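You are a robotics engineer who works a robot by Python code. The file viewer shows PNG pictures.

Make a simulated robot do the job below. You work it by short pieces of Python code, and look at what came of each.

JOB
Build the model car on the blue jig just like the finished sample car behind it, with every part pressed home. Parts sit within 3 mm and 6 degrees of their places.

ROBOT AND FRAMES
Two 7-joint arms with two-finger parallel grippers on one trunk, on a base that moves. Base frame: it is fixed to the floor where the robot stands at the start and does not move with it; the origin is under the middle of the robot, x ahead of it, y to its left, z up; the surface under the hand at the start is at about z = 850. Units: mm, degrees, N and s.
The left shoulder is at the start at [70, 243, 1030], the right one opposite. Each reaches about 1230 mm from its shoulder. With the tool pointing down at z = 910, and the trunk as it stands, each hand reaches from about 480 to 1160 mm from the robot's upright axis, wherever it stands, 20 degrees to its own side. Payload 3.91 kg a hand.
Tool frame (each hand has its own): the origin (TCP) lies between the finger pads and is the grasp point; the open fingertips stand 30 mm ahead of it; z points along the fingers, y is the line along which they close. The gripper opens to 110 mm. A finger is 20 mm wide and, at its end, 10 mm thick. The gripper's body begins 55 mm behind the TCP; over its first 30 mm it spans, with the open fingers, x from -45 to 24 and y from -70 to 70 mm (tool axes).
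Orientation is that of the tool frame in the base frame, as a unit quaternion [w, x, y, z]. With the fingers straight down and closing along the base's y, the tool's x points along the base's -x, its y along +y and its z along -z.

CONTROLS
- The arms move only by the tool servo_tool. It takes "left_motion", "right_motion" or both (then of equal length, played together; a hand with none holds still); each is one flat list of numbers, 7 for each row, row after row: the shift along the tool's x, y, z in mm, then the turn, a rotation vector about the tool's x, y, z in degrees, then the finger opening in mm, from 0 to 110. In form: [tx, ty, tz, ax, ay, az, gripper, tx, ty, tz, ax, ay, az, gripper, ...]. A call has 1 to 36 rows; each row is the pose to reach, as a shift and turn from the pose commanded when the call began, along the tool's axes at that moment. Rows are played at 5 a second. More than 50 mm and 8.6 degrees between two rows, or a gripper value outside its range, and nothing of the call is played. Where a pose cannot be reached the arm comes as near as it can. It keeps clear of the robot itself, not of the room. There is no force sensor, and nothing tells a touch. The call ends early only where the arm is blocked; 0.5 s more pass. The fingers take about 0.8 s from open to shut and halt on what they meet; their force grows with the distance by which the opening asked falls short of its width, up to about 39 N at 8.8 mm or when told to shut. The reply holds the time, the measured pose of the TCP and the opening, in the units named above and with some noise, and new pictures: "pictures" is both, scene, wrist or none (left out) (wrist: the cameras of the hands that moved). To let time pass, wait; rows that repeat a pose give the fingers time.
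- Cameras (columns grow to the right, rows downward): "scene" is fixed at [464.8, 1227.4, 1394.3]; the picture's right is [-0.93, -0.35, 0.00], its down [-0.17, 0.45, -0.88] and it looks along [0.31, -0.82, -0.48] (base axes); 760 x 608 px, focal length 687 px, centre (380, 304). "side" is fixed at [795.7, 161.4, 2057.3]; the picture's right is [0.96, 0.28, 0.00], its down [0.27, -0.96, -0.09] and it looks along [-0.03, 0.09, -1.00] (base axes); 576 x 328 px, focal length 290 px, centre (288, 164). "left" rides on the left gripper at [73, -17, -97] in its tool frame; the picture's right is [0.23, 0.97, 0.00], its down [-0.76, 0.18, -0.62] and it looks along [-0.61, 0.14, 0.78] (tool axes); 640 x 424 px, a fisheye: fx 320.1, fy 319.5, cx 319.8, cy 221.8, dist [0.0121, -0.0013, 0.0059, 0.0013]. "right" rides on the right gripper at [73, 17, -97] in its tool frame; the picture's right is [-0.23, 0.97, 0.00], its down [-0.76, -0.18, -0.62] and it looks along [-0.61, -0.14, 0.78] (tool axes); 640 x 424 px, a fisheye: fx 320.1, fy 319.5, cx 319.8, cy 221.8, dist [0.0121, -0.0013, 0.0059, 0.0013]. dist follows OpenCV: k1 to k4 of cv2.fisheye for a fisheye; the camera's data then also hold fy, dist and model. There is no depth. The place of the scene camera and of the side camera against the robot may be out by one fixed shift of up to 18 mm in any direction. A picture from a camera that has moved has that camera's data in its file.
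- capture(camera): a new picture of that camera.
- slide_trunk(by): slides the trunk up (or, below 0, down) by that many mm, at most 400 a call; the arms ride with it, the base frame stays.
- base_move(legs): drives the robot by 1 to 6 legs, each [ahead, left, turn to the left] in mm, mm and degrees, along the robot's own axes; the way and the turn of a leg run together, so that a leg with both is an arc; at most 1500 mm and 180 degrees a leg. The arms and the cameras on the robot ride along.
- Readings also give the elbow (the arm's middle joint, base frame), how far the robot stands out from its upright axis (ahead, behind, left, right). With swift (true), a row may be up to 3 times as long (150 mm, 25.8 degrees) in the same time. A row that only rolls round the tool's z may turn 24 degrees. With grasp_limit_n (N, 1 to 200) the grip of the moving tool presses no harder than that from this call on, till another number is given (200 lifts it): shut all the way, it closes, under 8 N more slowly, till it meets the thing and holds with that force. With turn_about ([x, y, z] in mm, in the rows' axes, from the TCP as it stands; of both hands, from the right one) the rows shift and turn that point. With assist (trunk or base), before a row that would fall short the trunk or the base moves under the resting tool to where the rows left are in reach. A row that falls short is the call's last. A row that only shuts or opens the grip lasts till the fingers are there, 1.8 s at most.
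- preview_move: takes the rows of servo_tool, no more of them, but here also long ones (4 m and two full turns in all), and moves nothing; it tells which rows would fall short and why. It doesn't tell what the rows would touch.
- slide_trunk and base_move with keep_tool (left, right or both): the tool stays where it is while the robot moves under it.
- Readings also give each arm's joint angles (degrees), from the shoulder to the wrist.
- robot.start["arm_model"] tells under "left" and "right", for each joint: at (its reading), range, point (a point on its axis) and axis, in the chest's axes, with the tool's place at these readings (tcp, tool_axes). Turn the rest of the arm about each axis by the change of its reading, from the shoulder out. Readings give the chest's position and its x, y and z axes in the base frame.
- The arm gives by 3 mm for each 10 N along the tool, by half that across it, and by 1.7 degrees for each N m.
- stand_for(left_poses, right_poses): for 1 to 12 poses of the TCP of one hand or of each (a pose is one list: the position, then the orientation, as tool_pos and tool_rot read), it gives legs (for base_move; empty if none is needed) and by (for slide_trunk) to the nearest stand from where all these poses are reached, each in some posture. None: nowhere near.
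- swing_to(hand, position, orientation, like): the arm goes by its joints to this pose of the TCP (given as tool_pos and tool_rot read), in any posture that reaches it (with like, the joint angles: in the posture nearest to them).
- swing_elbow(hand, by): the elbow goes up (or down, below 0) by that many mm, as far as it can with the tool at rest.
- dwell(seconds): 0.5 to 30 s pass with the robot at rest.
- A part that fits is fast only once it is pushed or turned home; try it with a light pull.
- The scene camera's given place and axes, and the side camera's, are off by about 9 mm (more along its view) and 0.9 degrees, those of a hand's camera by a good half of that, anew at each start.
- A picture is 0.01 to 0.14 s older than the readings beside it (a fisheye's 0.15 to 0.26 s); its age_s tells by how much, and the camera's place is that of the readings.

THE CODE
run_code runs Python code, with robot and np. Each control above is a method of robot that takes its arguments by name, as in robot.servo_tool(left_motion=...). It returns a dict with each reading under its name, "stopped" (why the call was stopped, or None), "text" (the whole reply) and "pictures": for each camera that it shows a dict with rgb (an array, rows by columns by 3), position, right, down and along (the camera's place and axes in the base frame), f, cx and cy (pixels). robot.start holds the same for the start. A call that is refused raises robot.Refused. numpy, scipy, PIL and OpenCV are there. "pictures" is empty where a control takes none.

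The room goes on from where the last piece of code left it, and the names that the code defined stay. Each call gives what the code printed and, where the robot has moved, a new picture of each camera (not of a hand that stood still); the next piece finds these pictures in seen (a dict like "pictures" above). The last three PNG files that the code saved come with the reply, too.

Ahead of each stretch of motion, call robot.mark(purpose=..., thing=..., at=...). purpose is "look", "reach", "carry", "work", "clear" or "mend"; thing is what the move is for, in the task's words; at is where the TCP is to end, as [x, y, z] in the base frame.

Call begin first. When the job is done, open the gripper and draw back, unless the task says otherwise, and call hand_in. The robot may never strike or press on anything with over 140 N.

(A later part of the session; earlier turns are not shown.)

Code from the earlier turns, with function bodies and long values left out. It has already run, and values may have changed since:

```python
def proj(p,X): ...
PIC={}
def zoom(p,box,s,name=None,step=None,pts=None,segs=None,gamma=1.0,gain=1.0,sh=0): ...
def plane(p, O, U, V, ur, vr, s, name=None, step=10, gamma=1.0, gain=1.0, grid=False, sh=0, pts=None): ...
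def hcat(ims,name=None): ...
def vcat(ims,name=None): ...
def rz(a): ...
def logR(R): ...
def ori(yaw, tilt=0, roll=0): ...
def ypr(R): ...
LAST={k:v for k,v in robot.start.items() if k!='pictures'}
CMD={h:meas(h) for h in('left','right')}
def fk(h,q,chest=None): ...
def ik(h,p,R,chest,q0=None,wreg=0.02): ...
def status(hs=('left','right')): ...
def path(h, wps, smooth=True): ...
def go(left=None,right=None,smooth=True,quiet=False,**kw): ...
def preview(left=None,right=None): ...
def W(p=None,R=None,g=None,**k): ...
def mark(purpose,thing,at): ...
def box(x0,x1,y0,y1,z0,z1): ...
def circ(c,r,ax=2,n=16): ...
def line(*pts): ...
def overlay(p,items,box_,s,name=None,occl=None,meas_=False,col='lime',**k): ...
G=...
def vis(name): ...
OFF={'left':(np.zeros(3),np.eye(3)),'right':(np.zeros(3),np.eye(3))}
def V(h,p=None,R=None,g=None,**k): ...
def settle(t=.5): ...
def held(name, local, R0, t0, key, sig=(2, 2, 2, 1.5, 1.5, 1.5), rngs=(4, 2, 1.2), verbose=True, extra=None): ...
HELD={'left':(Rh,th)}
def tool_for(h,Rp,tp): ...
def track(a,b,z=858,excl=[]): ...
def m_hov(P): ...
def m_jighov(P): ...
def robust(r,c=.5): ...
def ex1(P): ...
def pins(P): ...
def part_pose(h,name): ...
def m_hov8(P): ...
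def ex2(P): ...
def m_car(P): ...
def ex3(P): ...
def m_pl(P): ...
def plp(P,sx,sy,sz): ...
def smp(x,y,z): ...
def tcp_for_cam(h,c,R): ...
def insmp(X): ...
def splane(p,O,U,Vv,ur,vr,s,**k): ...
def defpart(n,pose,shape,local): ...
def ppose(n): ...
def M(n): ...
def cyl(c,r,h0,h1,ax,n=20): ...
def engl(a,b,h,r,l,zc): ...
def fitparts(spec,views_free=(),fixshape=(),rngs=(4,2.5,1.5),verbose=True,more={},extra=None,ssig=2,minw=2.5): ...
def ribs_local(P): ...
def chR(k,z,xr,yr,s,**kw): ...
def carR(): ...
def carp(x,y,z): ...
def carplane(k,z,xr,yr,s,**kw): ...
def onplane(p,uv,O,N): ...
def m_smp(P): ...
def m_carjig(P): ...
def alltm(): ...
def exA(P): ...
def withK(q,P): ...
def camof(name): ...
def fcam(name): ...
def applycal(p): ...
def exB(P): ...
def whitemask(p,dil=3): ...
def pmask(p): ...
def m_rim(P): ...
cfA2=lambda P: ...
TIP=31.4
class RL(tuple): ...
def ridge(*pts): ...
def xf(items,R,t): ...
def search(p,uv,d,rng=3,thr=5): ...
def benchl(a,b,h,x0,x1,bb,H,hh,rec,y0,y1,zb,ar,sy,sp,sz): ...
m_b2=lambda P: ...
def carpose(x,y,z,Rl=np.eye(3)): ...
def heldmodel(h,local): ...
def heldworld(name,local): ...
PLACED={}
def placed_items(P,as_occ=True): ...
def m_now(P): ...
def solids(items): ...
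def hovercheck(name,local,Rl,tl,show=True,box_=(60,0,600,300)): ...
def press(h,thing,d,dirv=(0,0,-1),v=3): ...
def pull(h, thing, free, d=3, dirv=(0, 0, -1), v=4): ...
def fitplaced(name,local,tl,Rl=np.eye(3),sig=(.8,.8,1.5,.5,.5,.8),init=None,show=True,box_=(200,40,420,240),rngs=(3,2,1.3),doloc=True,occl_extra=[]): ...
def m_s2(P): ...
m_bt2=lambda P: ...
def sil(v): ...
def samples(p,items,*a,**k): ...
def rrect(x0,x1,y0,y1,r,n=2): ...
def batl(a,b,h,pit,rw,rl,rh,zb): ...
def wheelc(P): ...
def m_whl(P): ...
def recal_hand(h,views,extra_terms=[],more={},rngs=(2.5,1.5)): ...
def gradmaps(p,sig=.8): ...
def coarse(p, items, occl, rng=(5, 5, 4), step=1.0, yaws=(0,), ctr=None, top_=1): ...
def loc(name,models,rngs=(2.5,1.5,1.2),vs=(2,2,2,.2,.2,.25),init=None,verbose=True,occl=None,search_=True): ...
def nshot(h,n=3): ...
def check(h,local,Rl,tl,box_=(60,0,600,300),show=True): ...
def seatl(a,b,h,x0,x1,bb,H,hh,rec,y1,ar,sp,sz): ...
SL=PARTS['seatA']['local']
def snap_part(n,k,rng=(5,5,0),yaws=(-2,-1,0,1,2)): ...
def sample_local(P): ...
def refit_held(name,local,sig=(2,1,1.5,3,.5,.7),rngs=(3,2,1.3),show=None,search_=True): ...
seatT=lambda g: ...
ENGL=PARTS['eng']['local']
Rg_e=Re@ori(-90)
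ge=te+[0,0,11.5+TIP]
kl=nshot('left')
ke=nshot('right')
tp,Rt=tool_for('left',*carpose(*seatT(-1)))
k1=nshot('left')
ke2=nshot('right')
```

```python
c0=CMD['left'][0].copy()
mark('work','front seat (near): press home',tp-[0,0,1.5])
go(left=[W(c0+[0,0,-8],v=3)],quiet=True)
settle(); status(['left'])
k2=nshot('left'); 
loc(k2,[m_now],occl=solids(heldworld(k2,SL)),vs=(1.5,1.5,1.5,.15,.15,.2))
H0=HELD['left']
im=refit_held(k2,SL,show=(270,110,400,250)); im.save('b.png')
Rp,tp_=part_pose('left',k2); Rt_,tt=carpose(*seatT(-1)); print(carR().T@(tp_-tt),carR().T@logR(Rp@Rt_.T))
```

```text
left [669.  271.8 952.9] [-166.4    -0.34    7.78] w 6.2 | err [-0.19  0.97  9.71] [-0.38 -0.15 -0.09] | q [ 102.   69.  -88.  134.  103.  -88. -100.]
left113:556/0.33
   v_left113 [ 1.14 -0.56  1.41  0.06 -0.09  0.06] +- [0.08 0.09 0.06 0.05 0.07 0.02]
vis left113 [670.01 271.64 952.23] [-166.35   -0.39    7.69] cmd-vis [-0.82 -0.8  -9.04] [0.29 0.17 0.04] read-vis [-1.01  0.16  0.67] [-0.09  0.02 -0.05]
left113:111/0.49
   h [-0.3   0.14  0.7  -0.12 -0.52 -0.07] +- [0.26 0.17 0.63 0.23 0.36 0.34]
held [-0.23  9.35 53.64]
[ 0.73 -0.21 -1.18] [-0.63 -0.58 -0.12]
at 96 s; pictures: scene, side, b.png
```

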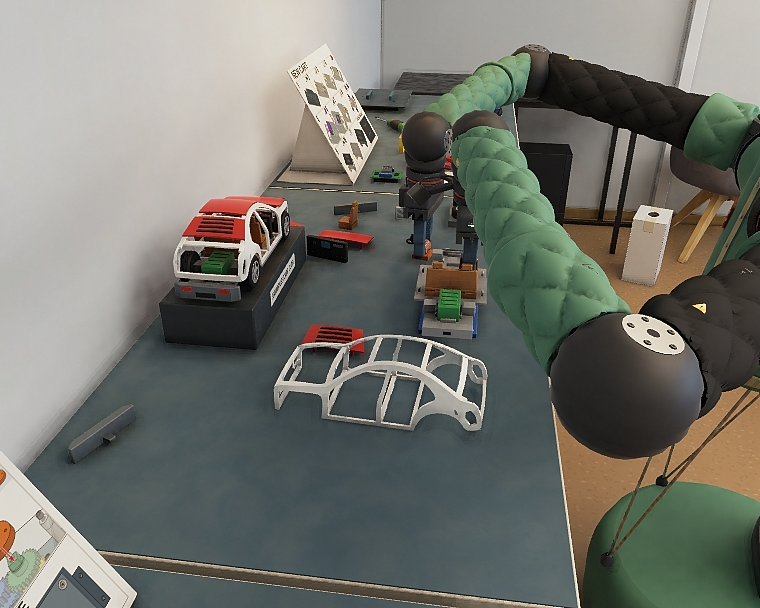

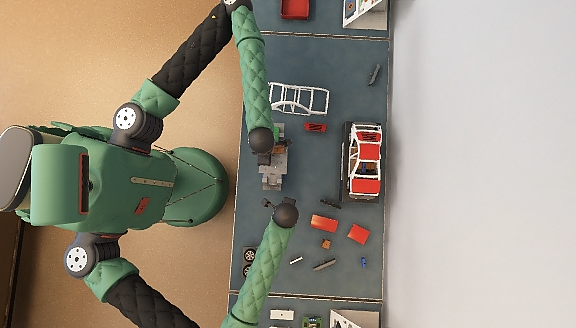

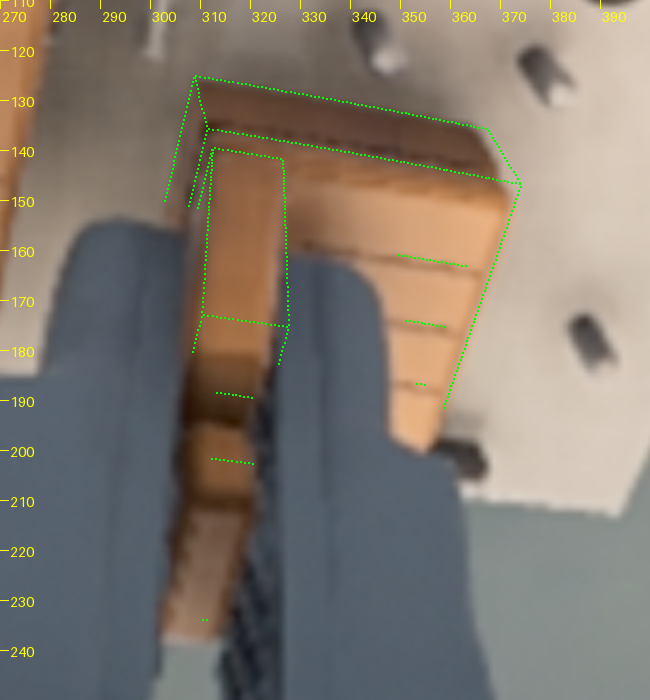

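```python
mark('work','front seat (near): light pull',tp+[0,0,2])
go(left=[W(c0+[0,0,2.8],v=4)],quiet=True)
settle(); status(['left'])
k3=nshot('left'); 
loc(k3,[m_now],occl=solids(heldworld(k3,SL)),vs=(1.5,1.5,1.5,.15,.15,.2))
im=refit_held(k3,SL,show=(270,110,400,250),search_=False); im.save('b.png')
Rp,tp_=part_pose('left',k3); Rt_,tt=carpose(*seatT(-1)); print(carR().T@(tp_-tt),carR().T@logR(Rp@Rt_.T))
```

```text
left [669.9 272.4 956.6] [-166.39   -0.4     7.32] w 6.2 | err [0.71 1.57 2.61] [ 0.08 -0.09 -0.08] | q [ 103.   68.  -88.  134.  104.  -89. -100.]
left114:544/0.34
   v_left114 [ 0.43 -0.81 -0.8   0.05 -0.07  0.07] +- [0.08 0.09 0.06 0.05 0.07 0.03]
vis left114 [670.29 271.41 956.62] [-166.48   -0.52    7.31] cmd-vis [-1.1  -0.57 -2.63] [-0.11  0.21  0.17] read-vis [-0.39  0.99 -0.02] [-0.04  0.11  0.08]
left114:99/0.43
   h [-0.03 -0.02  0.1  -0.   -0.13 -0.08] +- [0.28 0.16 0.62 0.22 0.41 0.34]
held [-0.26  9.33 53.74]
[0.66 0.06 2.99] [-0.64 -0.21 -0.18]
at 98 s; pictures: scene, left, side, b.png
```

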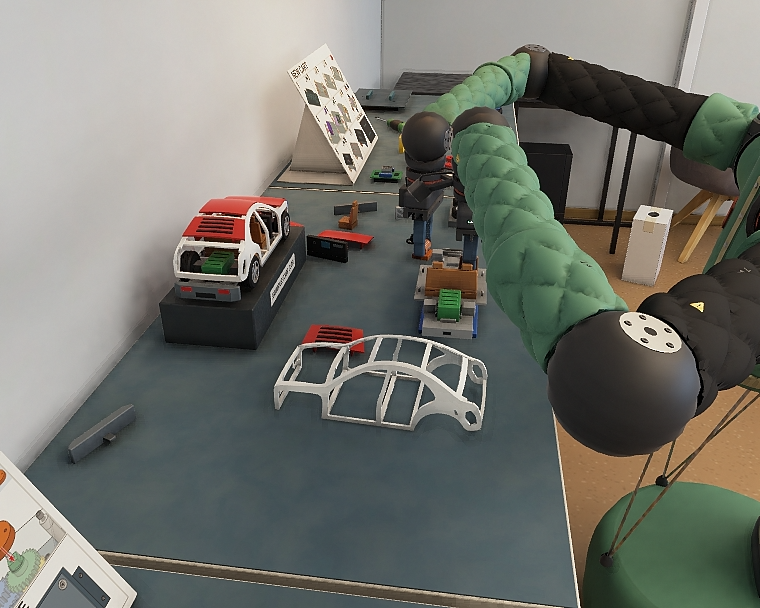

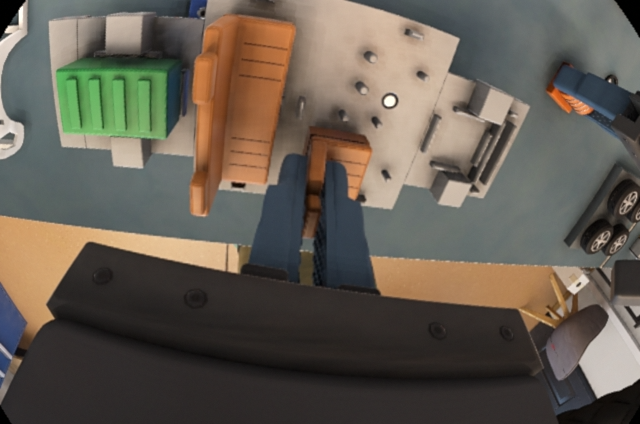

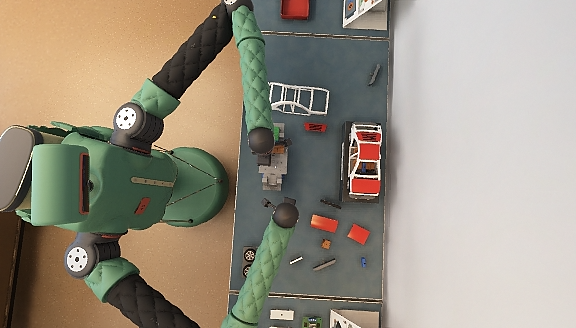

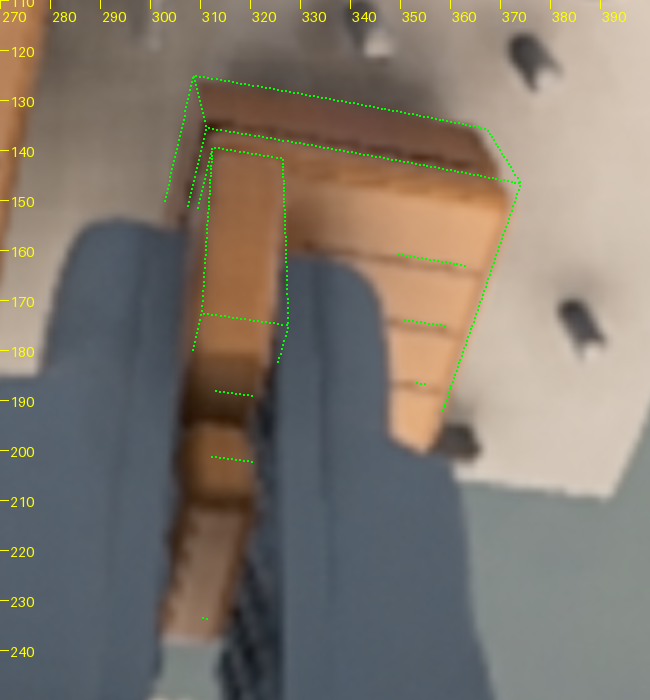

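```python
mark('work','front seat (near): press home',tp-[0,0,1.5])
go(left=[W(c0+[0,0,-15],v=4)],quiet=True)
settle(); status(['left'])
k4=nshot('left'); 
loc(k4,[m_now],occl=solids(heldworld(k4,SL)),vs=(1.5,1.5,1.5,.15,.15,.2))
im=refit_held(k4,SL,show=(270,110,400,250),search_=False); im.save('b.png')
Rp,tp_=part_pose('left',k4); Rt_,tt=carpose(*seatT(-1)); print(carR().T@(tp_-tt),carR().T@logR(Rp@Rt_.T))
```

```text
left [669.7 272.3 952.4] [-166.38   -0.3     8.12] w 6.2 | err [ 0.51  1.47 16.21] [-0.73 -0.19 -0.08] | q [ 102.   69.  -88.  134.  103.  -88. -100.]
left115:560/0.34
   v_left115 [ 1.45 -0.32  0.09  0.07 -0.11  0.05] +- [0.08 0.09 0.06 0.05 0.07 0.02]
vis left115 [669.93 271.81 952.02] [-166.3    -0.37    8.  ] cmd-vis [ -0.74  -0.97 -15.83] [ 0.59  0.23 -0.01] read-vis [-0.23  0.49  0.38] [-0.14  0.03 -0.09]
left115:109/0.33
   h [-0.34  0.32  0.7  -0.27 -0.19  0.02] +- [0.24 0.17 0.62 0.23 0.29 0.34]
held [-0.59  9.65 54.45]
[ 1.22 -0.62 -2.06] [-0.98 -1.17 -0.06]
at 100 s; pictures: scene, left, side, b.png
```

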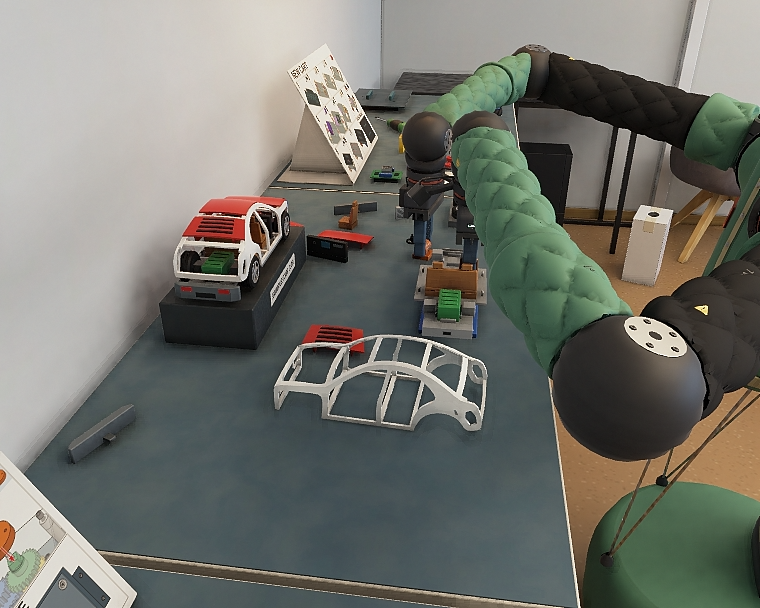

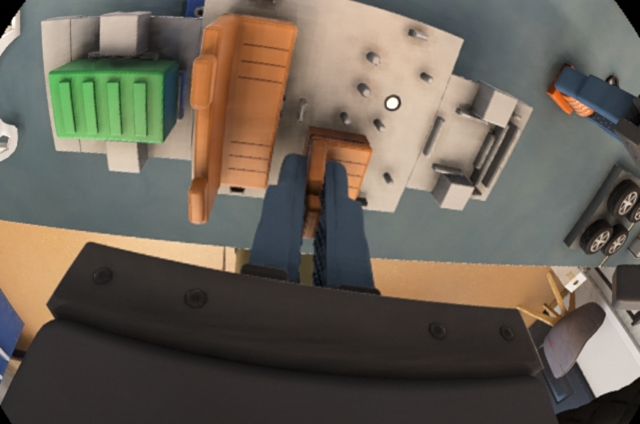

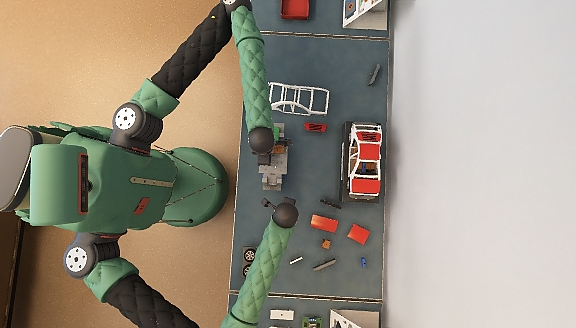

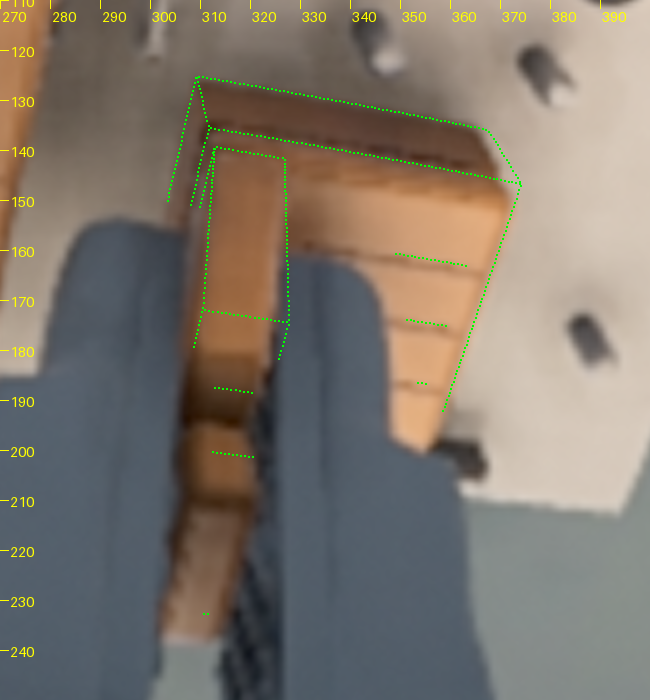

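```python
mark('work','front seat (near): light pull',tp+[0,0,1])
go(left=[W(c0+[0,0,0.6],v=5)],quiet=True)
settle(); status(['left'])
k5=nshot('left'); HELD['left']=H0
loc(k5,[m_now],occl=solids(heldworld(k5,SL)),vs=(1.5,1.5,1.5,.15,.15,.2))
hcat([zoom(PIC[k],(280,100,400,220),4) for k in (k2,k4,k5)],'a.png')
```

```text
left [669.6 272.  952.9] [-166.27   -0.62    7.35] w 6.2 | err [0.41 1.17 1.11] [ 0.1  -0.31  0.04] | q [ 104.   68.  -89.  134.  103.  -89. -100.]
left116:529/0.32
   v_left116 [ 0.29  0.21 -0.51  0.11 -0.18 -0.03] +- [0.08 0.09 0.06 0.05 0.07 0.03]
vis left116 [669.62 271.55 952.69] [-166.25   -0.79    7.2 ] cmd-vis [-0.43 -0.72 -0.9 ] [-0.29  0.45 -0.06] read-vis [-0.02  0.45  0.21] [-0.19  0.14 -0.02]
at 102 s; pictures: scene, side, a.png
```

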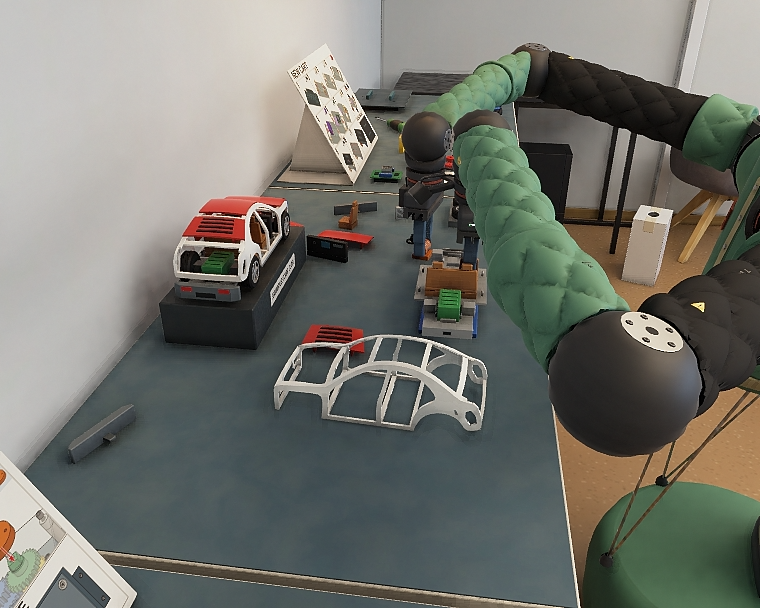

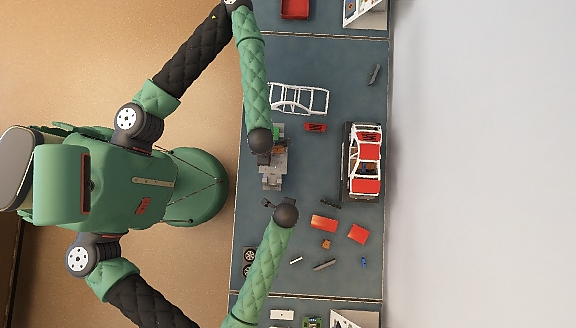

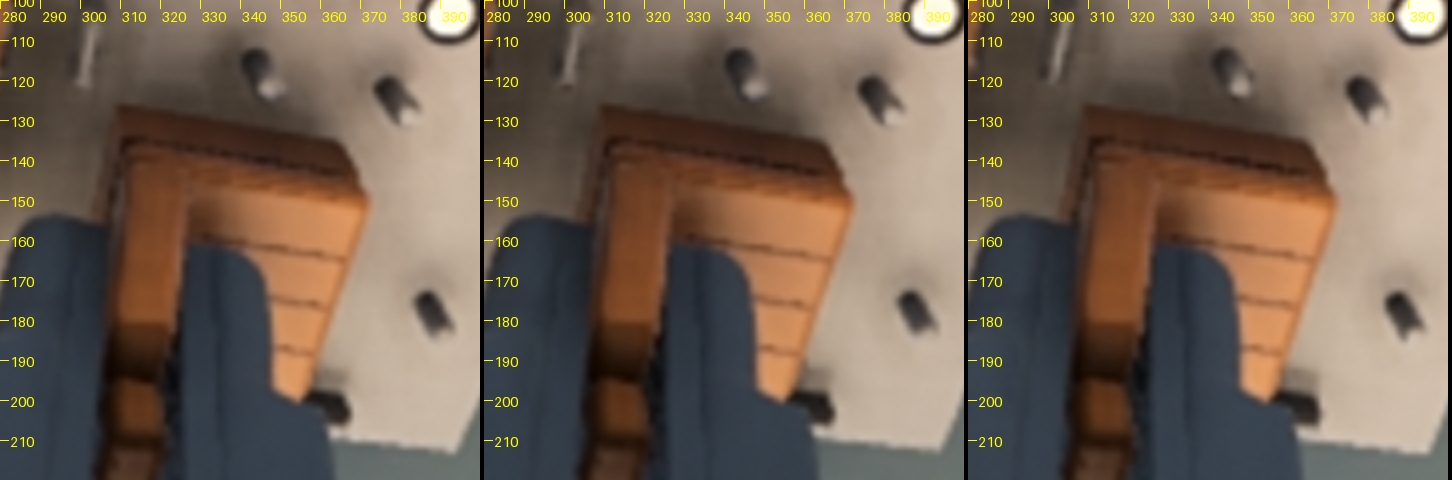

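```python
mark('work','front seat (near): light pull',tp+[0,0,2])
go(left=[W(c0+[0,0,3.0],v=2)],quiet=True)
settle(); status(['left'])
k6=nshot('left'); HELD['left']=H0
loc(k6,[m_now],occl=solids(heldworld(k6,SL)),vs=(1.5,1.5,1.5,.15,.15,.2))
hcat([zoom(PIC[k],(280,100,400,220),4) for k in (k3,k5,k6)],'a.png')
```

```text
left [669.3 271.6 956.1] [-166.27   -0.49    7.45] w 6.2 | err [0.11 0.77 1.91] [-0.03 -0.21  0.04] | q [ 104.   68.  -89.  134.  104.  -89. -100.]
left117:525/0.25
   v_left117 [ 0.32  0.6  -0.37  0.16 -0.09  0.05] +- [0.08 0.09 0.06 0.05 0.07 0.02]
vis left117 [669.69 271.78 955.07] [-166.12   -0.53    7.35] cmd-vis [-0.49 -0.94 -0.88] [-0.08  0.23 -0.19] read-vis [-0.39 -0.18  1.03] [-0.11  0.01 -0.15]
at 103 s; pictures: scene, side, a.png
```

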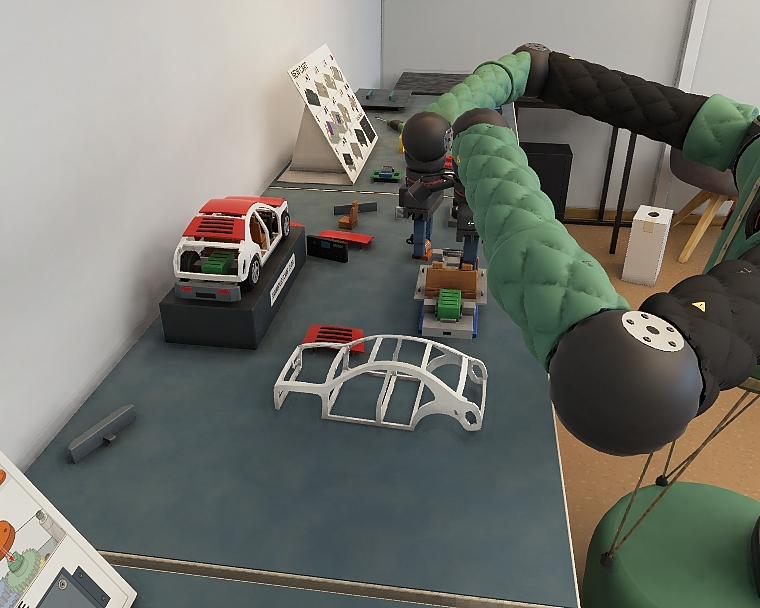

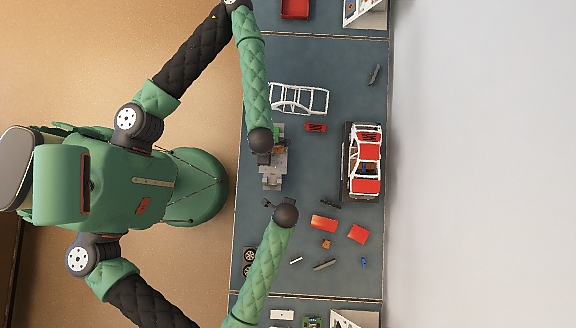

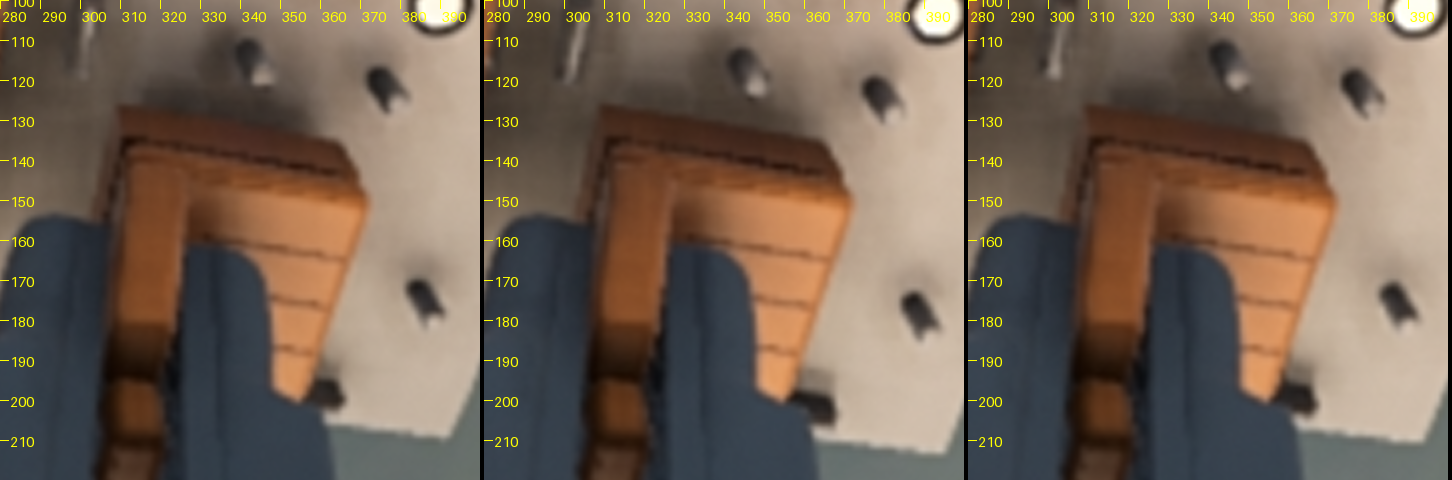

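```python
print(G['dash'],G['dash_s']); 
Rd=rz(G['dash'][2]); O=np.r_[G['dash'][:2],G['tz']]+Rd@[-5,0,0]
ims=[]
for k,p in PIC.items():
    uv=proj(p,np.array([O+[0,0,18]]))[0]; H_,W_=p['rgb'].shape[:2]; d=p['position']-(O+[0,0,18]); dist=np.linalg.norm(d); c=-(d@Rd[:,0])/dist
    if 0<uv[0]<W_ and 0<uv[1]<H_ and c>0.1: print(k,uv,int(dist),round(c,2),round(p['f']/dist*c,2))
```

```text
[970.86 163.96 -93.71] [ 4.99 40.64 35.91]
scene0 [324.65 249.91] 1301 0.79 0.42
left0 [ 55.79 202.78] 731 0.59 0.26
left1 [ 41.25 147.68] 672 0.66 0.31
scene1 [324.65 249.91] 1301 0.79 0.42
scene4 [324.65 249.91] 1301 0.79 0.42
left7 [119.83 301.4 ] 403 0.17 0.13
scene5 [324.65 249.91] 1301 0.79 0.42
left8 [114.54 315.97] 397 0.17 0.14
scene6 [324.65 249.91] 1301 0.79 0.42
left9 [109.66 319.38] 393 0.17 0.14
scene7 [324.65 249.91] 1301 0.79 0.42
left10 [109.51 319.14] 393 0.17 0.14
left11 [490.82 260.48] 319 0.67 0.67
left12 [525.67 323.78] 279 0.75 0.86
left13 [525.12 323.81] 280 0.75 0.86
left14 [106.03 283.96] 429 0.25 0.18
scene8 [324.65 249.91] 1301 0.79 0.42
left15 [102.37 292.65] 423 0.25 0.19
left16 [102.71 292.87] 423 0.25 0.19
left17 [103.14 291.65] 424 0.25 0.19
left18 [102.97 291.96] 423 0.25 0.19
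left19 [103.17 291.52] 424 0.25 0.19
left20 [102.15 292.68] 425 0.25 0.19
left21 [100.3  294.79] 422 0.25 0.19
scene9 [324.65 249.91] 1301 0.79 0.42
left22 [101.92 293.4 ] 423 0.25 0.19
left23 [102.76 291.92] 424 0.25 0.19
left24 [100.14 294.93] 422 0.25 0.19
left25 [ 40.7  312.73] 596 0.9 0.48
right10 [174.26 355.65] 471 0.37 0.25
scene10 [324.65 249.91] 1301 0.79 0.42
right11 [172.65 351.47] 469 0.38 0.26
right101 [168.81 362.75] 463 0.38 0.26
right102 [168.68 362.6 ] 463 0.38 0.26
right103 [169.43 361.41] 464 0.38 0.26
right104 [168.56 362.75] 463 0.38 0.26
right105 [169.01 361.55] 464 0.38 0.26
left106 [ 21.62 345.42] 573 0.93 0.52
left107 [ 21.38 343.27] 574 0.93 0.52
right108 [169.18 362.89] 464 0.38 0.26
scene11 [324.65 249.91] 1301 0.79 0.42
at 103 s; pictures: none, as the robot has not moved
```

```python
ims=[plane(PIC[k],O,-Rd[:,1],[0,0,1],(-48,48),(-6,52),7,gamma=.5,gain=1.3) for k in ('left11','left12','scene11','left106')]
vcat([hcat(ims[:2]),hcat(ims[2:])],'a.png')
hcat([overlay(PIC['left11'],M('dash')(G),(440,215,550,305),6,gamma=.5),overlay(PIC['left12'],M('dash')(G),(470,275,580,365),6,gamma=.5)],'b.png')
for k in ('leftA','leftB','right0','right1','left11','right7','right8','right9','right110'):
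    p=PIC[k]; print(k,p['position'],proj(p,np.array([[845,30,855]])),proj(p,np.array([xf([np.array([[35,24,34.]])],rz(G['smp'][3]),G['smp'][:3])[0][0]])))
```

```text
leftA [ 903.81  307.44 1105.66] [[ -95.83 -454.74]] [[272.28  70.29]]
leftB [1019.54  230.89 1148.86] [[ 330.71 -339.15]] [[374.05 131.6 ]]
right0 [ 818.24 -122.73 1293.52] [[434.18   4.33]] [[630.22 157.49]]
right1 [ 942.56 -122.81 1292.74] [[419.42 -82.86]] [[648.22  87.09]]
left11 [ 849.27  392.93 1060.39] [[369.94 343.58]] [[718.7  166.12]]
right7 [ 670.67   37.98 1035.39] [[375.41 244.92]] [[637.84 371.03]]
right8 [669.21  42.32 986.34] [[387.08 294.88]] [[661.63 400.77]]
right9 [669.19  42.84 987.54] [[389.09 294.13]] [[664.64 399.94]]
right110 [ 724.74  106.52 1042.37] [[248.66 203.07]] [[579.96 387.29]]
at 103 s; pictures: a.png, b.png
```

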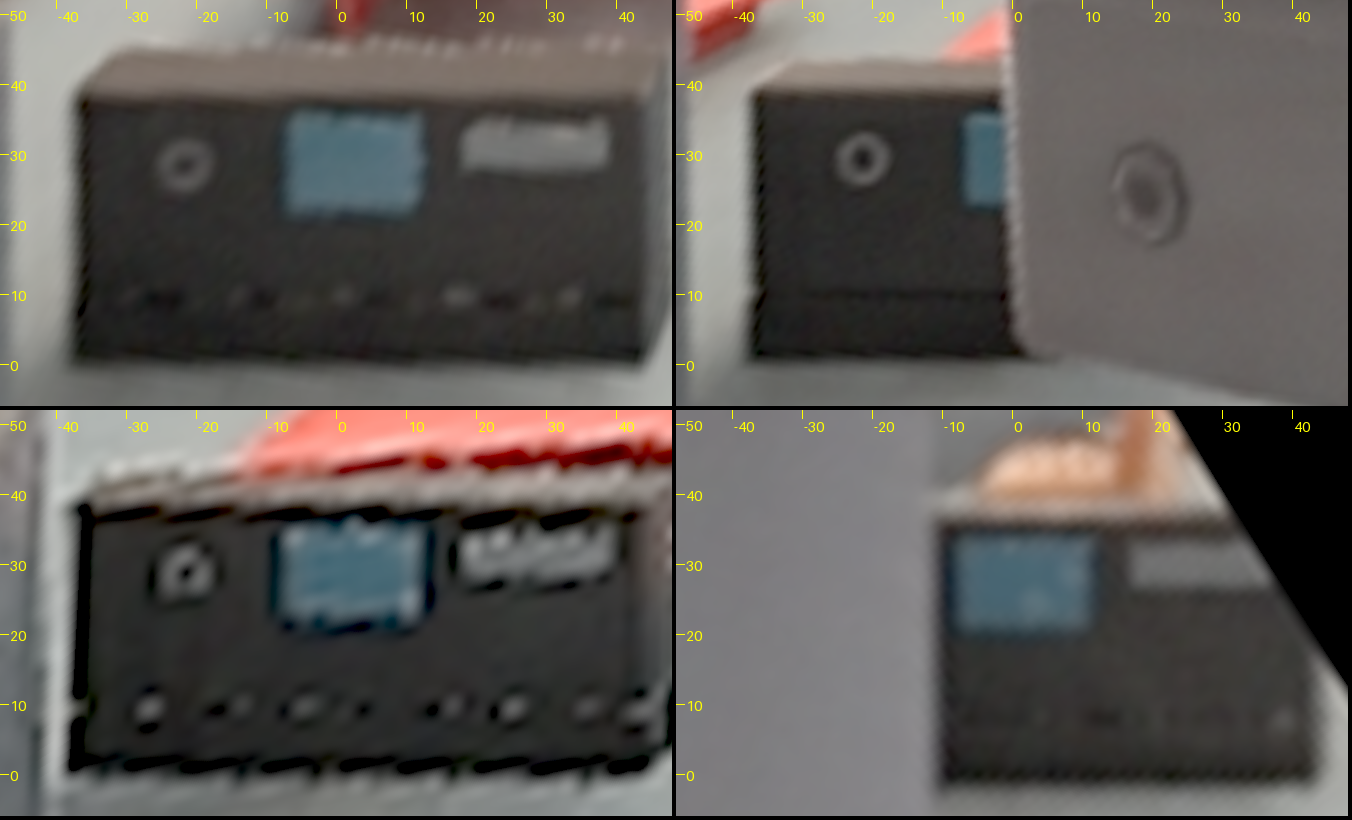

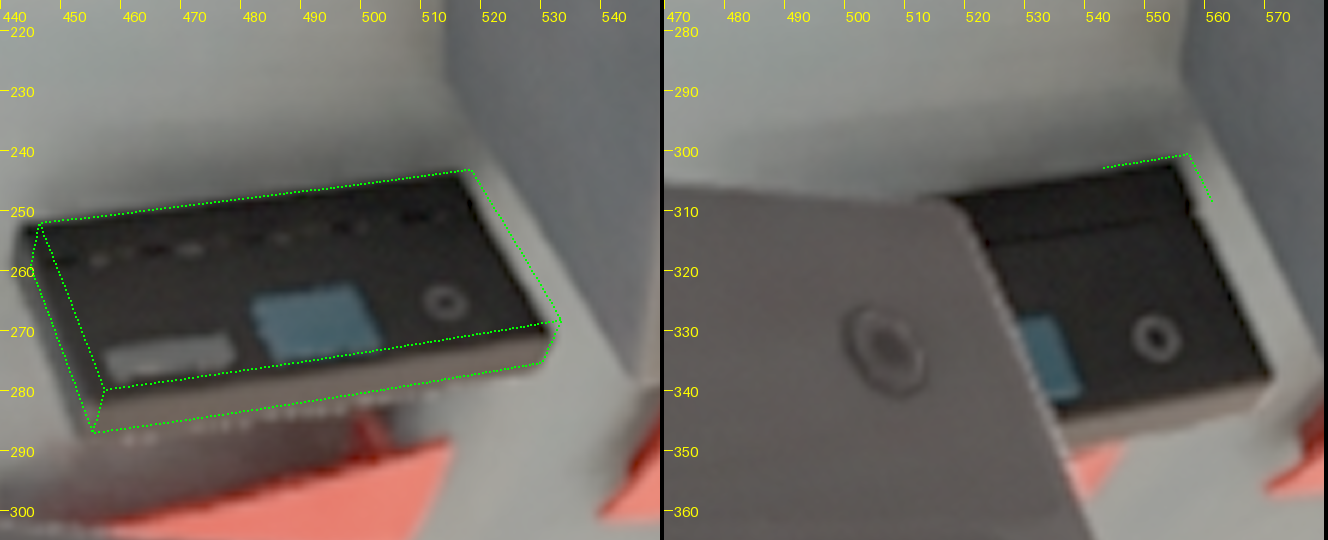

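```python
Rs=rz(G['smp'][3]); ts=G['smp'][:3]
def sw(X): return np.array(X,float)@Rs.T+ts
items=xf([box(41,51,-40.6,40.6,0,37),circ((31,24.3,28),11.5,ax=0),line((31,24.3,28),(41,24.3,28))],Rs,ts)
ims=[]
for k in ('leftA','leftB'):
    c=proj(PIC[k],np.array([sw([35,20,30])]))[0]; b=(c[0]-45,c[1]-45,c[0]+45,c[1]+45)
    ims.append(vcat([zoom(PIC[k],b,8,gamma=.5,gain=1.2),overlay(PIC[k],items,b,8,gamma=.5,gain=1.2)]))
    print(k,Rs.T@(PIC[k]['position']-ts))
hcat(ims,'a.png')
```

```text
leftA [  13.09 -138.36  168.05]
leftB [114.19 -43.33 211.24]
at 103 s; pictures: a.png
```

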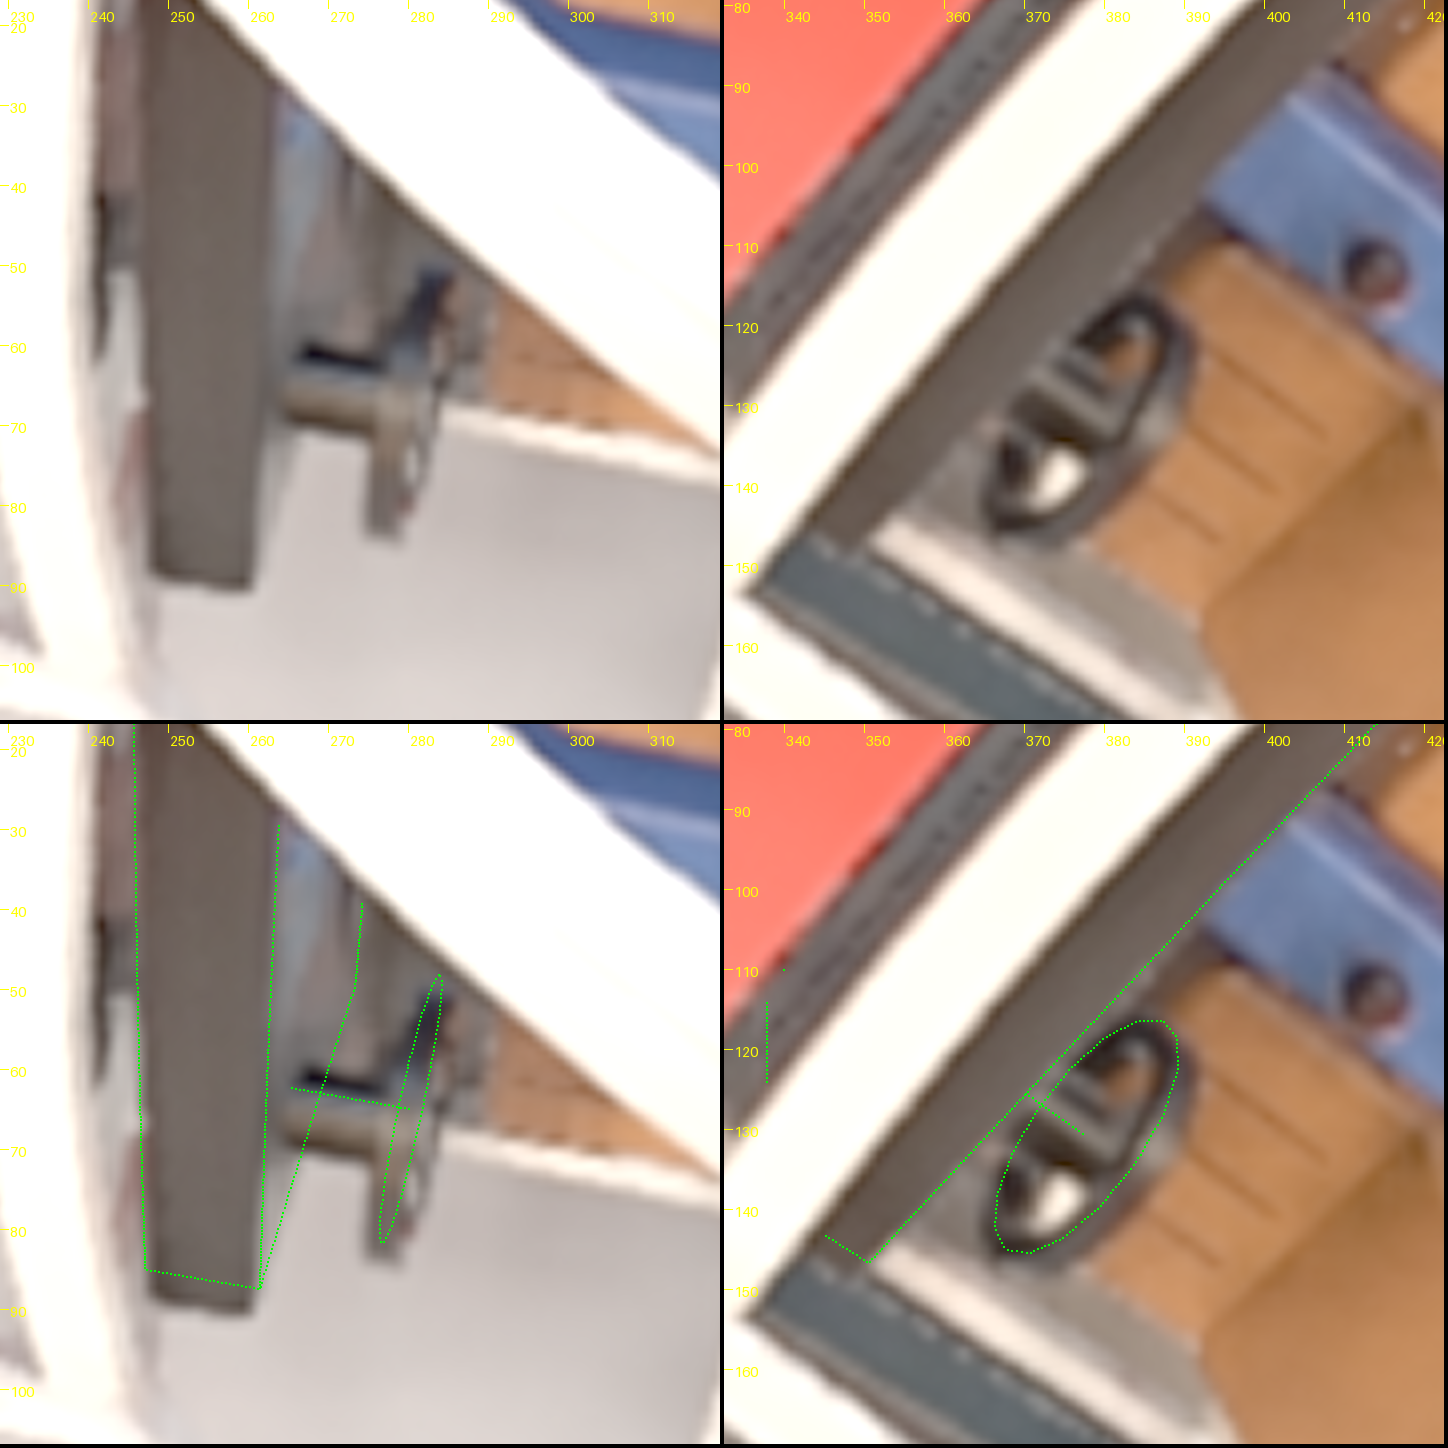

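```python
loc(ke2,[m_now,m_whl],vs=(2,2,2,.15,.15,.2))
t,R=vis(ke2); Rp,tp_=ppose('eng'); HELD['right']=(R.T@Rp,R.T@(tp_-t)); print(HELD['right'])
im=refit_held(ke2,ENGL,show=(250,120,370,240)); im.save('b.png'); print(HELD['right'],logR(HELD['right'][0].T@(R.T@Rp)))
# motor target
for Rl in (np.eye(3),rz(180)):
    a,b=tool_for('right',*carpose(82.5,0,1.2,Rl)); print(a,ypr(b))
```

```text
right112:183/0.42 right112:29/0.29
   v_right112 [-0.71  0.36 -0.22 -0.18 -0.1   0.01] +- [0.08 0.08 0.12 0.04 0.13 0.04]
vis right112 [803.99  86.55 890.6 ] [ 1.64 -0.03 -0.14] cmd-vis [ 0.86  0.17 -1.1 ] [0.23 0.15 0.21] read-vis [ 0.21 -1.65 -0.8 ] [0.26 0.09 0.08]
(array([[ 0.,  1.,  0.],
       [ 1., -0., -0.],
       [-0.,  0., -1.]]), array([-0.07,  0.7 , 41.21]))
right112:61/0.11
   h [ 0.11 -0.73 -0.58 -0.54  0.09  0.13] +- [0.47 0.39 1.05 1.   0.42 0.48]
held [ 0.04 -0.03 40.63]
(array([[-0.  ,  1.  , -0.  ],
       [ 1.  ,  0.  , -0.01],
       [-0.01, -0.  , -1.  ]]), array([ 0.04, -0.03, 40.63])) [-0.09  0.54  0.13]
[714.77 192.   942.08] [-166.2     0.03   -0.66]
[714.53 192.99 942.08] [13.8   0.09 -0.71]
at 103 s; pictures: b.png
```

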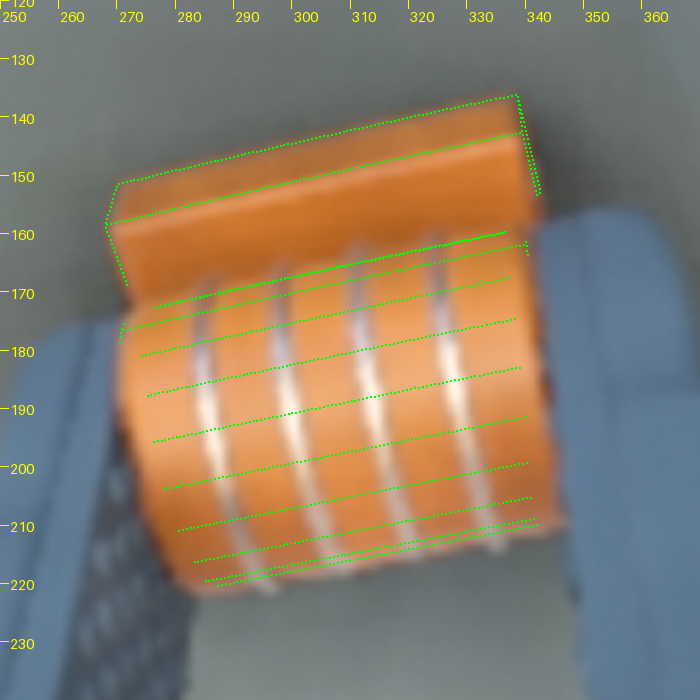

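```python
def boxpts(x0,x1,y0,y1,z0,z1,s=8):
    ax=[np.linspace(a,b,max(2,int(np.ceil((b-a)/s))+1)) for a,b in((x0,x1),(y0,y1),(z0,z1))]
    g=np.array(np.meshgrid(*ax,indexing='ij')).reshape(3,-1).T
    return g[np.isclose(g,[x0,y0,z0]).any(1)|np.isclose(g,[x1,y1,z1]).any(1)]
def handparts(h,g):
    sy=-17 if h=='left' else 17
    a=np.linspace(0,2*np.pi,24,endpoint=False)
    wr=np.vstack([np.c_[58*np.cos(a),58*np.sin(a),np.full(24,z)] for z in np.arange(-290,-100,20)])
    f=[]
    for s in(-1,1):
        y=sorted([s*g/2,s*(g/2+10)]); f.append(boxpts(-10,10,*y,3,TIP,3))
        y=sorted([s*g/2,s*(g/2+15.5)]); f.append(boxpts(-11,11,*y,-55,3,4))
    return dict(fing=np.vstack(f),body=np.vstack([boxpts(-45,24,-70,70,-85,-55),boxpts(-55,45,-72,72,-125,-85)]),cam=boxpts(45,100,sy-26,sy+26,-135,-82),wrist=wr)
def dbox(P,b):
    R,t,lo,hi=b; q=(P-t)@R; d=np.maximum(lo-q,q-hi); return np.linalg.norm(np.maximum(d,0),axis=1)+np.minimum(d.max(1),0)
def OB(R,t,*e): return (R,np.array(t,float),np.array(e[0::2],float),np.array(e[1::2],float))
def static_obs():
    Rs=rz(G['smp'][3]); ts=G['smp'][:3]
    o={'smp_low':OB(Rs,ts,-153,135,-58,58,-21,30),'smp_mid':OB(Rs,ts,-146,124,-54,54,0,55),'smp_top':OB(Rs,ts,-110,50,-50,50,0,88),'plinth':OB(Rs,ts,-165,150,-75,75,-90,-20),'table':OB(np.eye(3),[0,0,0],600,1400,-900,1100,700,849)}
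    return o
def clear(h,p,R,g,obs=None,show=True,lim=25):
    obs=static_obs() if obs is None else obs; out=[]
    for n,P in handparts(h,g).items():
        Pw=P@R.T+p
        for m,b in obs.items():
            d=dbox(Pw,b).min()
            if d<lim: out.append((round(float(d),1),n,m))
    out.sort()
    if show: print(h,np.round(p),ypr(R),out)
    return out
print(G['pl'])
for tl in (0,-10,-15):
    R=ori(G['dash'][2]-90,tl); tip=np.r_[G['dash'][:2],G['tz']+21]
    clear('left',tip-R[:,2]*TIP,R,24)
```

```text
[1033.47  358.8   -76.66  158.67   70.92   67.91]
left [971. 164. 902.] [176.29  -0.     0.  ] [(-5.8, 'body', 'smp_mid'), (4.7, 'body', 'smp_low'), (12.5, 'fing', 'plinth'), (16.2, 'cam', 'smp_mid'), (17.0, 'cam', 'smp_low'), (21.4, 'fing', 'table'), (22.0, 'wrist', 'smp_mid')]
left [965. 164. 901.] [176.29 -10.     0.  ] [(8.0, 'body', 'smp_mid'), (14.8, 'cam', 'smp_mid'), (15.2, 'fing', 'plinth'), (19.4, 'body', 'smp_low'), (19.7, 'fing', 'table'), (24.1, 'cam', 'smp_low')]
left [963. 164. 901.] [176.29 -15.     0.  ] [(15.3, 'cam', 'smp_mid'), (15.4, 'fing', 'plinth'), (18.4, 'body', 'smp_mid'), (18.8, 'fing', 'table')]
at 103 s; pictures: none, as the robot has not moved
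```

```python
mark('work','front seat (near): press home',tp-[0,0,1])
go(left=[W(c0+[0,0,-7],v=4),W(n=1)],quiet=True)
PLACED['seatA']=(SL,np.eye(3),(11.2,-24.2,0.8))
Rl0=CMD['left'][1].copy()
mark('clear','front seat (near)',tp+[0,0,55])
up=-Rl0[:,2]
go(left=[W(c0+[0,0,-1.5],g=14,n=2),W(n=1)],quiet=True,smooth=False)
Rg_d=ori(G['dash'][2]-90,-15); gd=np.r_[G['dash'][:2],G['tz']+21]+rz(G['dash'][2])@[0,-3,0]-Rg_d[:,2]*TIP
te,Re=tool_for('right',*carpose(82.5,0,1.2,rz(180)))
OFF['right']=(np.array([2.,.5,-1.5]),np.eye(3))
Lp=[W(c0+up*50,v=22),W([800,290,1020],ori(-175,-8),20,v=40),W([925,185,990],Rg_d,24,v=40),W(gd+[0,0,38],Rg_d,v=25)]
Rp_=[W(n=3),W(CMD['right'][0]+[0,0,75],v=25),W(n=2),V('right',te+[20,-30,45],Re,v=30),V('right',te+[0,0,24],Re,v=15)]
preview(left=Lp,right=Rp_)
a=path('left',Lp); b=path('right',Rp_); n=max(len(a),len(b)); a+=[a[-1]]*(n-len(a)); b+=[b[-1]]*(n-len(b))
from scipy.spatial import cKDTree
def allpts(h,r): return np.vstack(list(handparts(h,r[2]).values()))@r[1].T+r[0]
def pairclear(a,b):
    n=max(len(a),len(b)); a=a+[a[-1]]*(n-len(a)); b=b+[b[-1]]*(n-len(b))
    return [int(cKDTree(allpts('left',x)).query(allpts('right',y))[0].min()) for x,y in zip(a,b)]
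print(pairclear(a,b)); print([ (clear('left',x[0],x[1],x[2],show=False,lim=60)+[(99,)])[0][0] for x in a])
```

```text
left every row is in reach
right every row is in reach
[79, 86, 93, 80, 65, 58, 43, 20, 0, 2, 5, 8, 32, 45, 54, 58]
[99, 99, 99, 99, 99, 99, 99, 99, 99, 99, 99, 40.6, 23.8, 18.3, 18.3, 18.3]
at 105 s; pictures: scene, left, side
```

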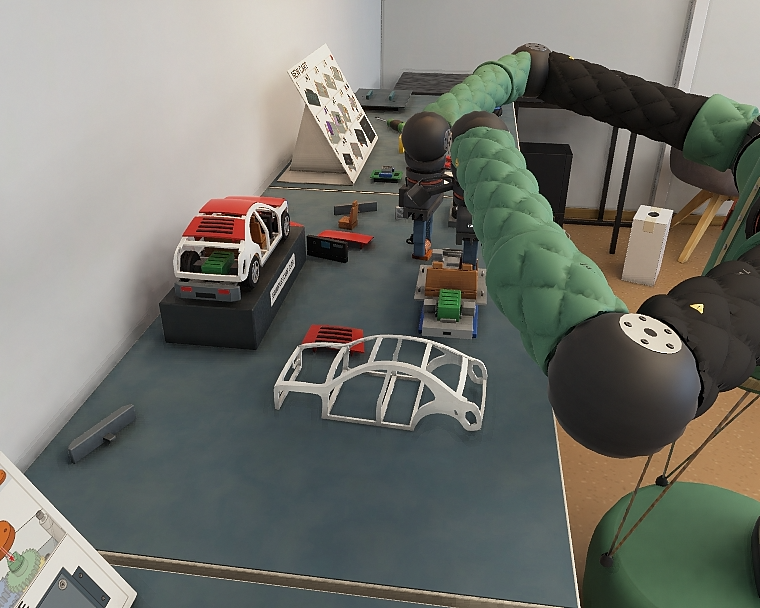

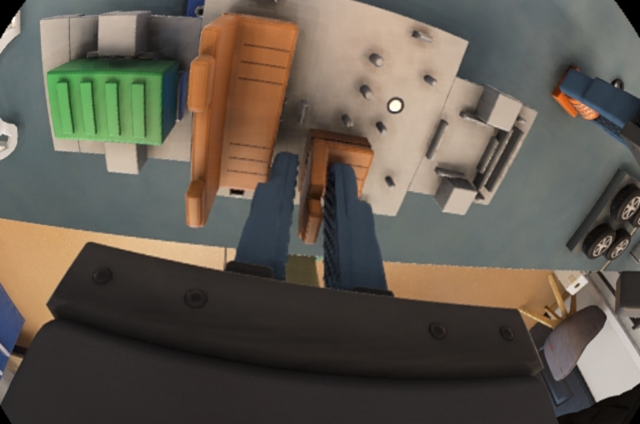

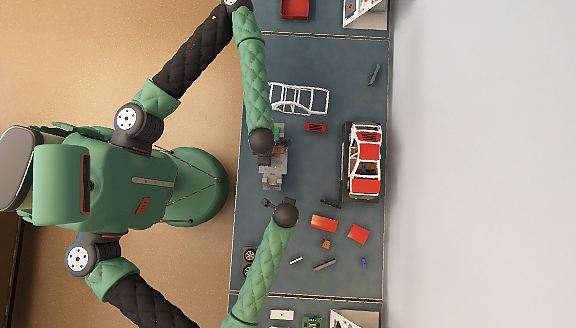

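```python
Lp=[W(c0+up*50,v=22),W([810,310,1020],ori(-175,-4),20,v=42),W([925,225,1000],ori(-180,-10),24,v=40),W(gd+[-8,6,60],Rg_d,v=35),W(gd+[0,0,38],Rg_d,v=20)]
Rp_=[W(n=2),W(CMD['right'][0]+[0,0,40],v=20),W([745,70,975],ori(8),v=25),W([712,110,985],Re,v=15),V('right',te+[0,-10,38],Re,v=22),V('right',te+[0,0,24],Re,v=10)]
a=path('left',Lp); b=path('right',Rp_)
print(pairclear(a,b)); print([ (clear('left',x[0],x[1],x[2],show=False,lim=60)+[(99,)])[0][0] for x in a])
print([k for k in LAST])
```

```text
[79, 87, 88, 76, 73, 82, 73, 47, 48, 74, 72, 60, 56, 56, 56, 58, 58]
[99, 99, 99, 99, 99, 99, 99, 99, 99, 99, 51.7, 33.7, 21.0, 18.3]
['stopped', 'text', 'time_s', 'left_tool_pos', 'left_tool_rot', 'left_gripper_width', 'left_joint angles', 'left_elbow', 'right_tool_pos', 'right_tool_rot', 'right_gripper_width', 'right_joint angles', 'right_elbow', 'trunk travel left (down, up)', 'robot x, y, heading', 'stands out', 'chest position', 'chest axes', 'arm_model', "left joints allow a turn about the tool's z of", "right joints allow a turn about the tool's z of"]
at 105 s; pictures: none, as the robot has not moved
```

```python
def chest(): return (np.array(LAST['chest position'],float),np.array(LAST['chest axes'],float).reshape(3,3).T)
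def segd(a,b,c,d):
    P=np.linspace(a,b,25);Q=np.linspace(c,d,25); return np.linalg.norm(P[:,None]-Q[None],axis=2).min()
def armclear(pl,pr):
    o={}
    for h,(p,R) in(('left',pl),('right',pr)):
        q,e1,e2=ik(h,p,R,chest(),wreg=0.002); o[h]=(fk(h,q,chest())[2],p,q)
    L,Rr=o['left'],o['right']
    return dict(LforeRhand=int(segd(L[0][3],L[0][5],Rr[0][5],Rr[1])),RforeLhand=int(segd(Rr[0][3],Rr[0][5],L[0][5],L[1])),fores=int(segd(L[0][3],L[0][5],Rr[0][3],Rr[0][5]))),L[0][[3,5]],Rr[0][[3,5]]
print(LAST['left_elbow'],LAST['right_elbow'],fk('left',LAST['left_joint angles'],chest())[2][[3,5]])
print(armclear(a[-1][:2],b[-1][:2]))
```

```text
[425.1, 730.0, 1082.5] [702.4, -408.6, 1122.6] [[ 422.81  732.3  1084.57]
 [ 653.4   292.31 1145.84]]
({'LforeRhand': 142, 'RforeLhand': 198, 'fores': 146}, array([[ 617.62,  573.46, 1112.4 ],
       [ 910.66,  167.81, 1122.28]]), array([[ 710.66, -303.75, 1188.17],
       [ 715.7 ,  195.71, 1154.6 ]]))
at 105 s; pictures: none, as the robot has not moved
```

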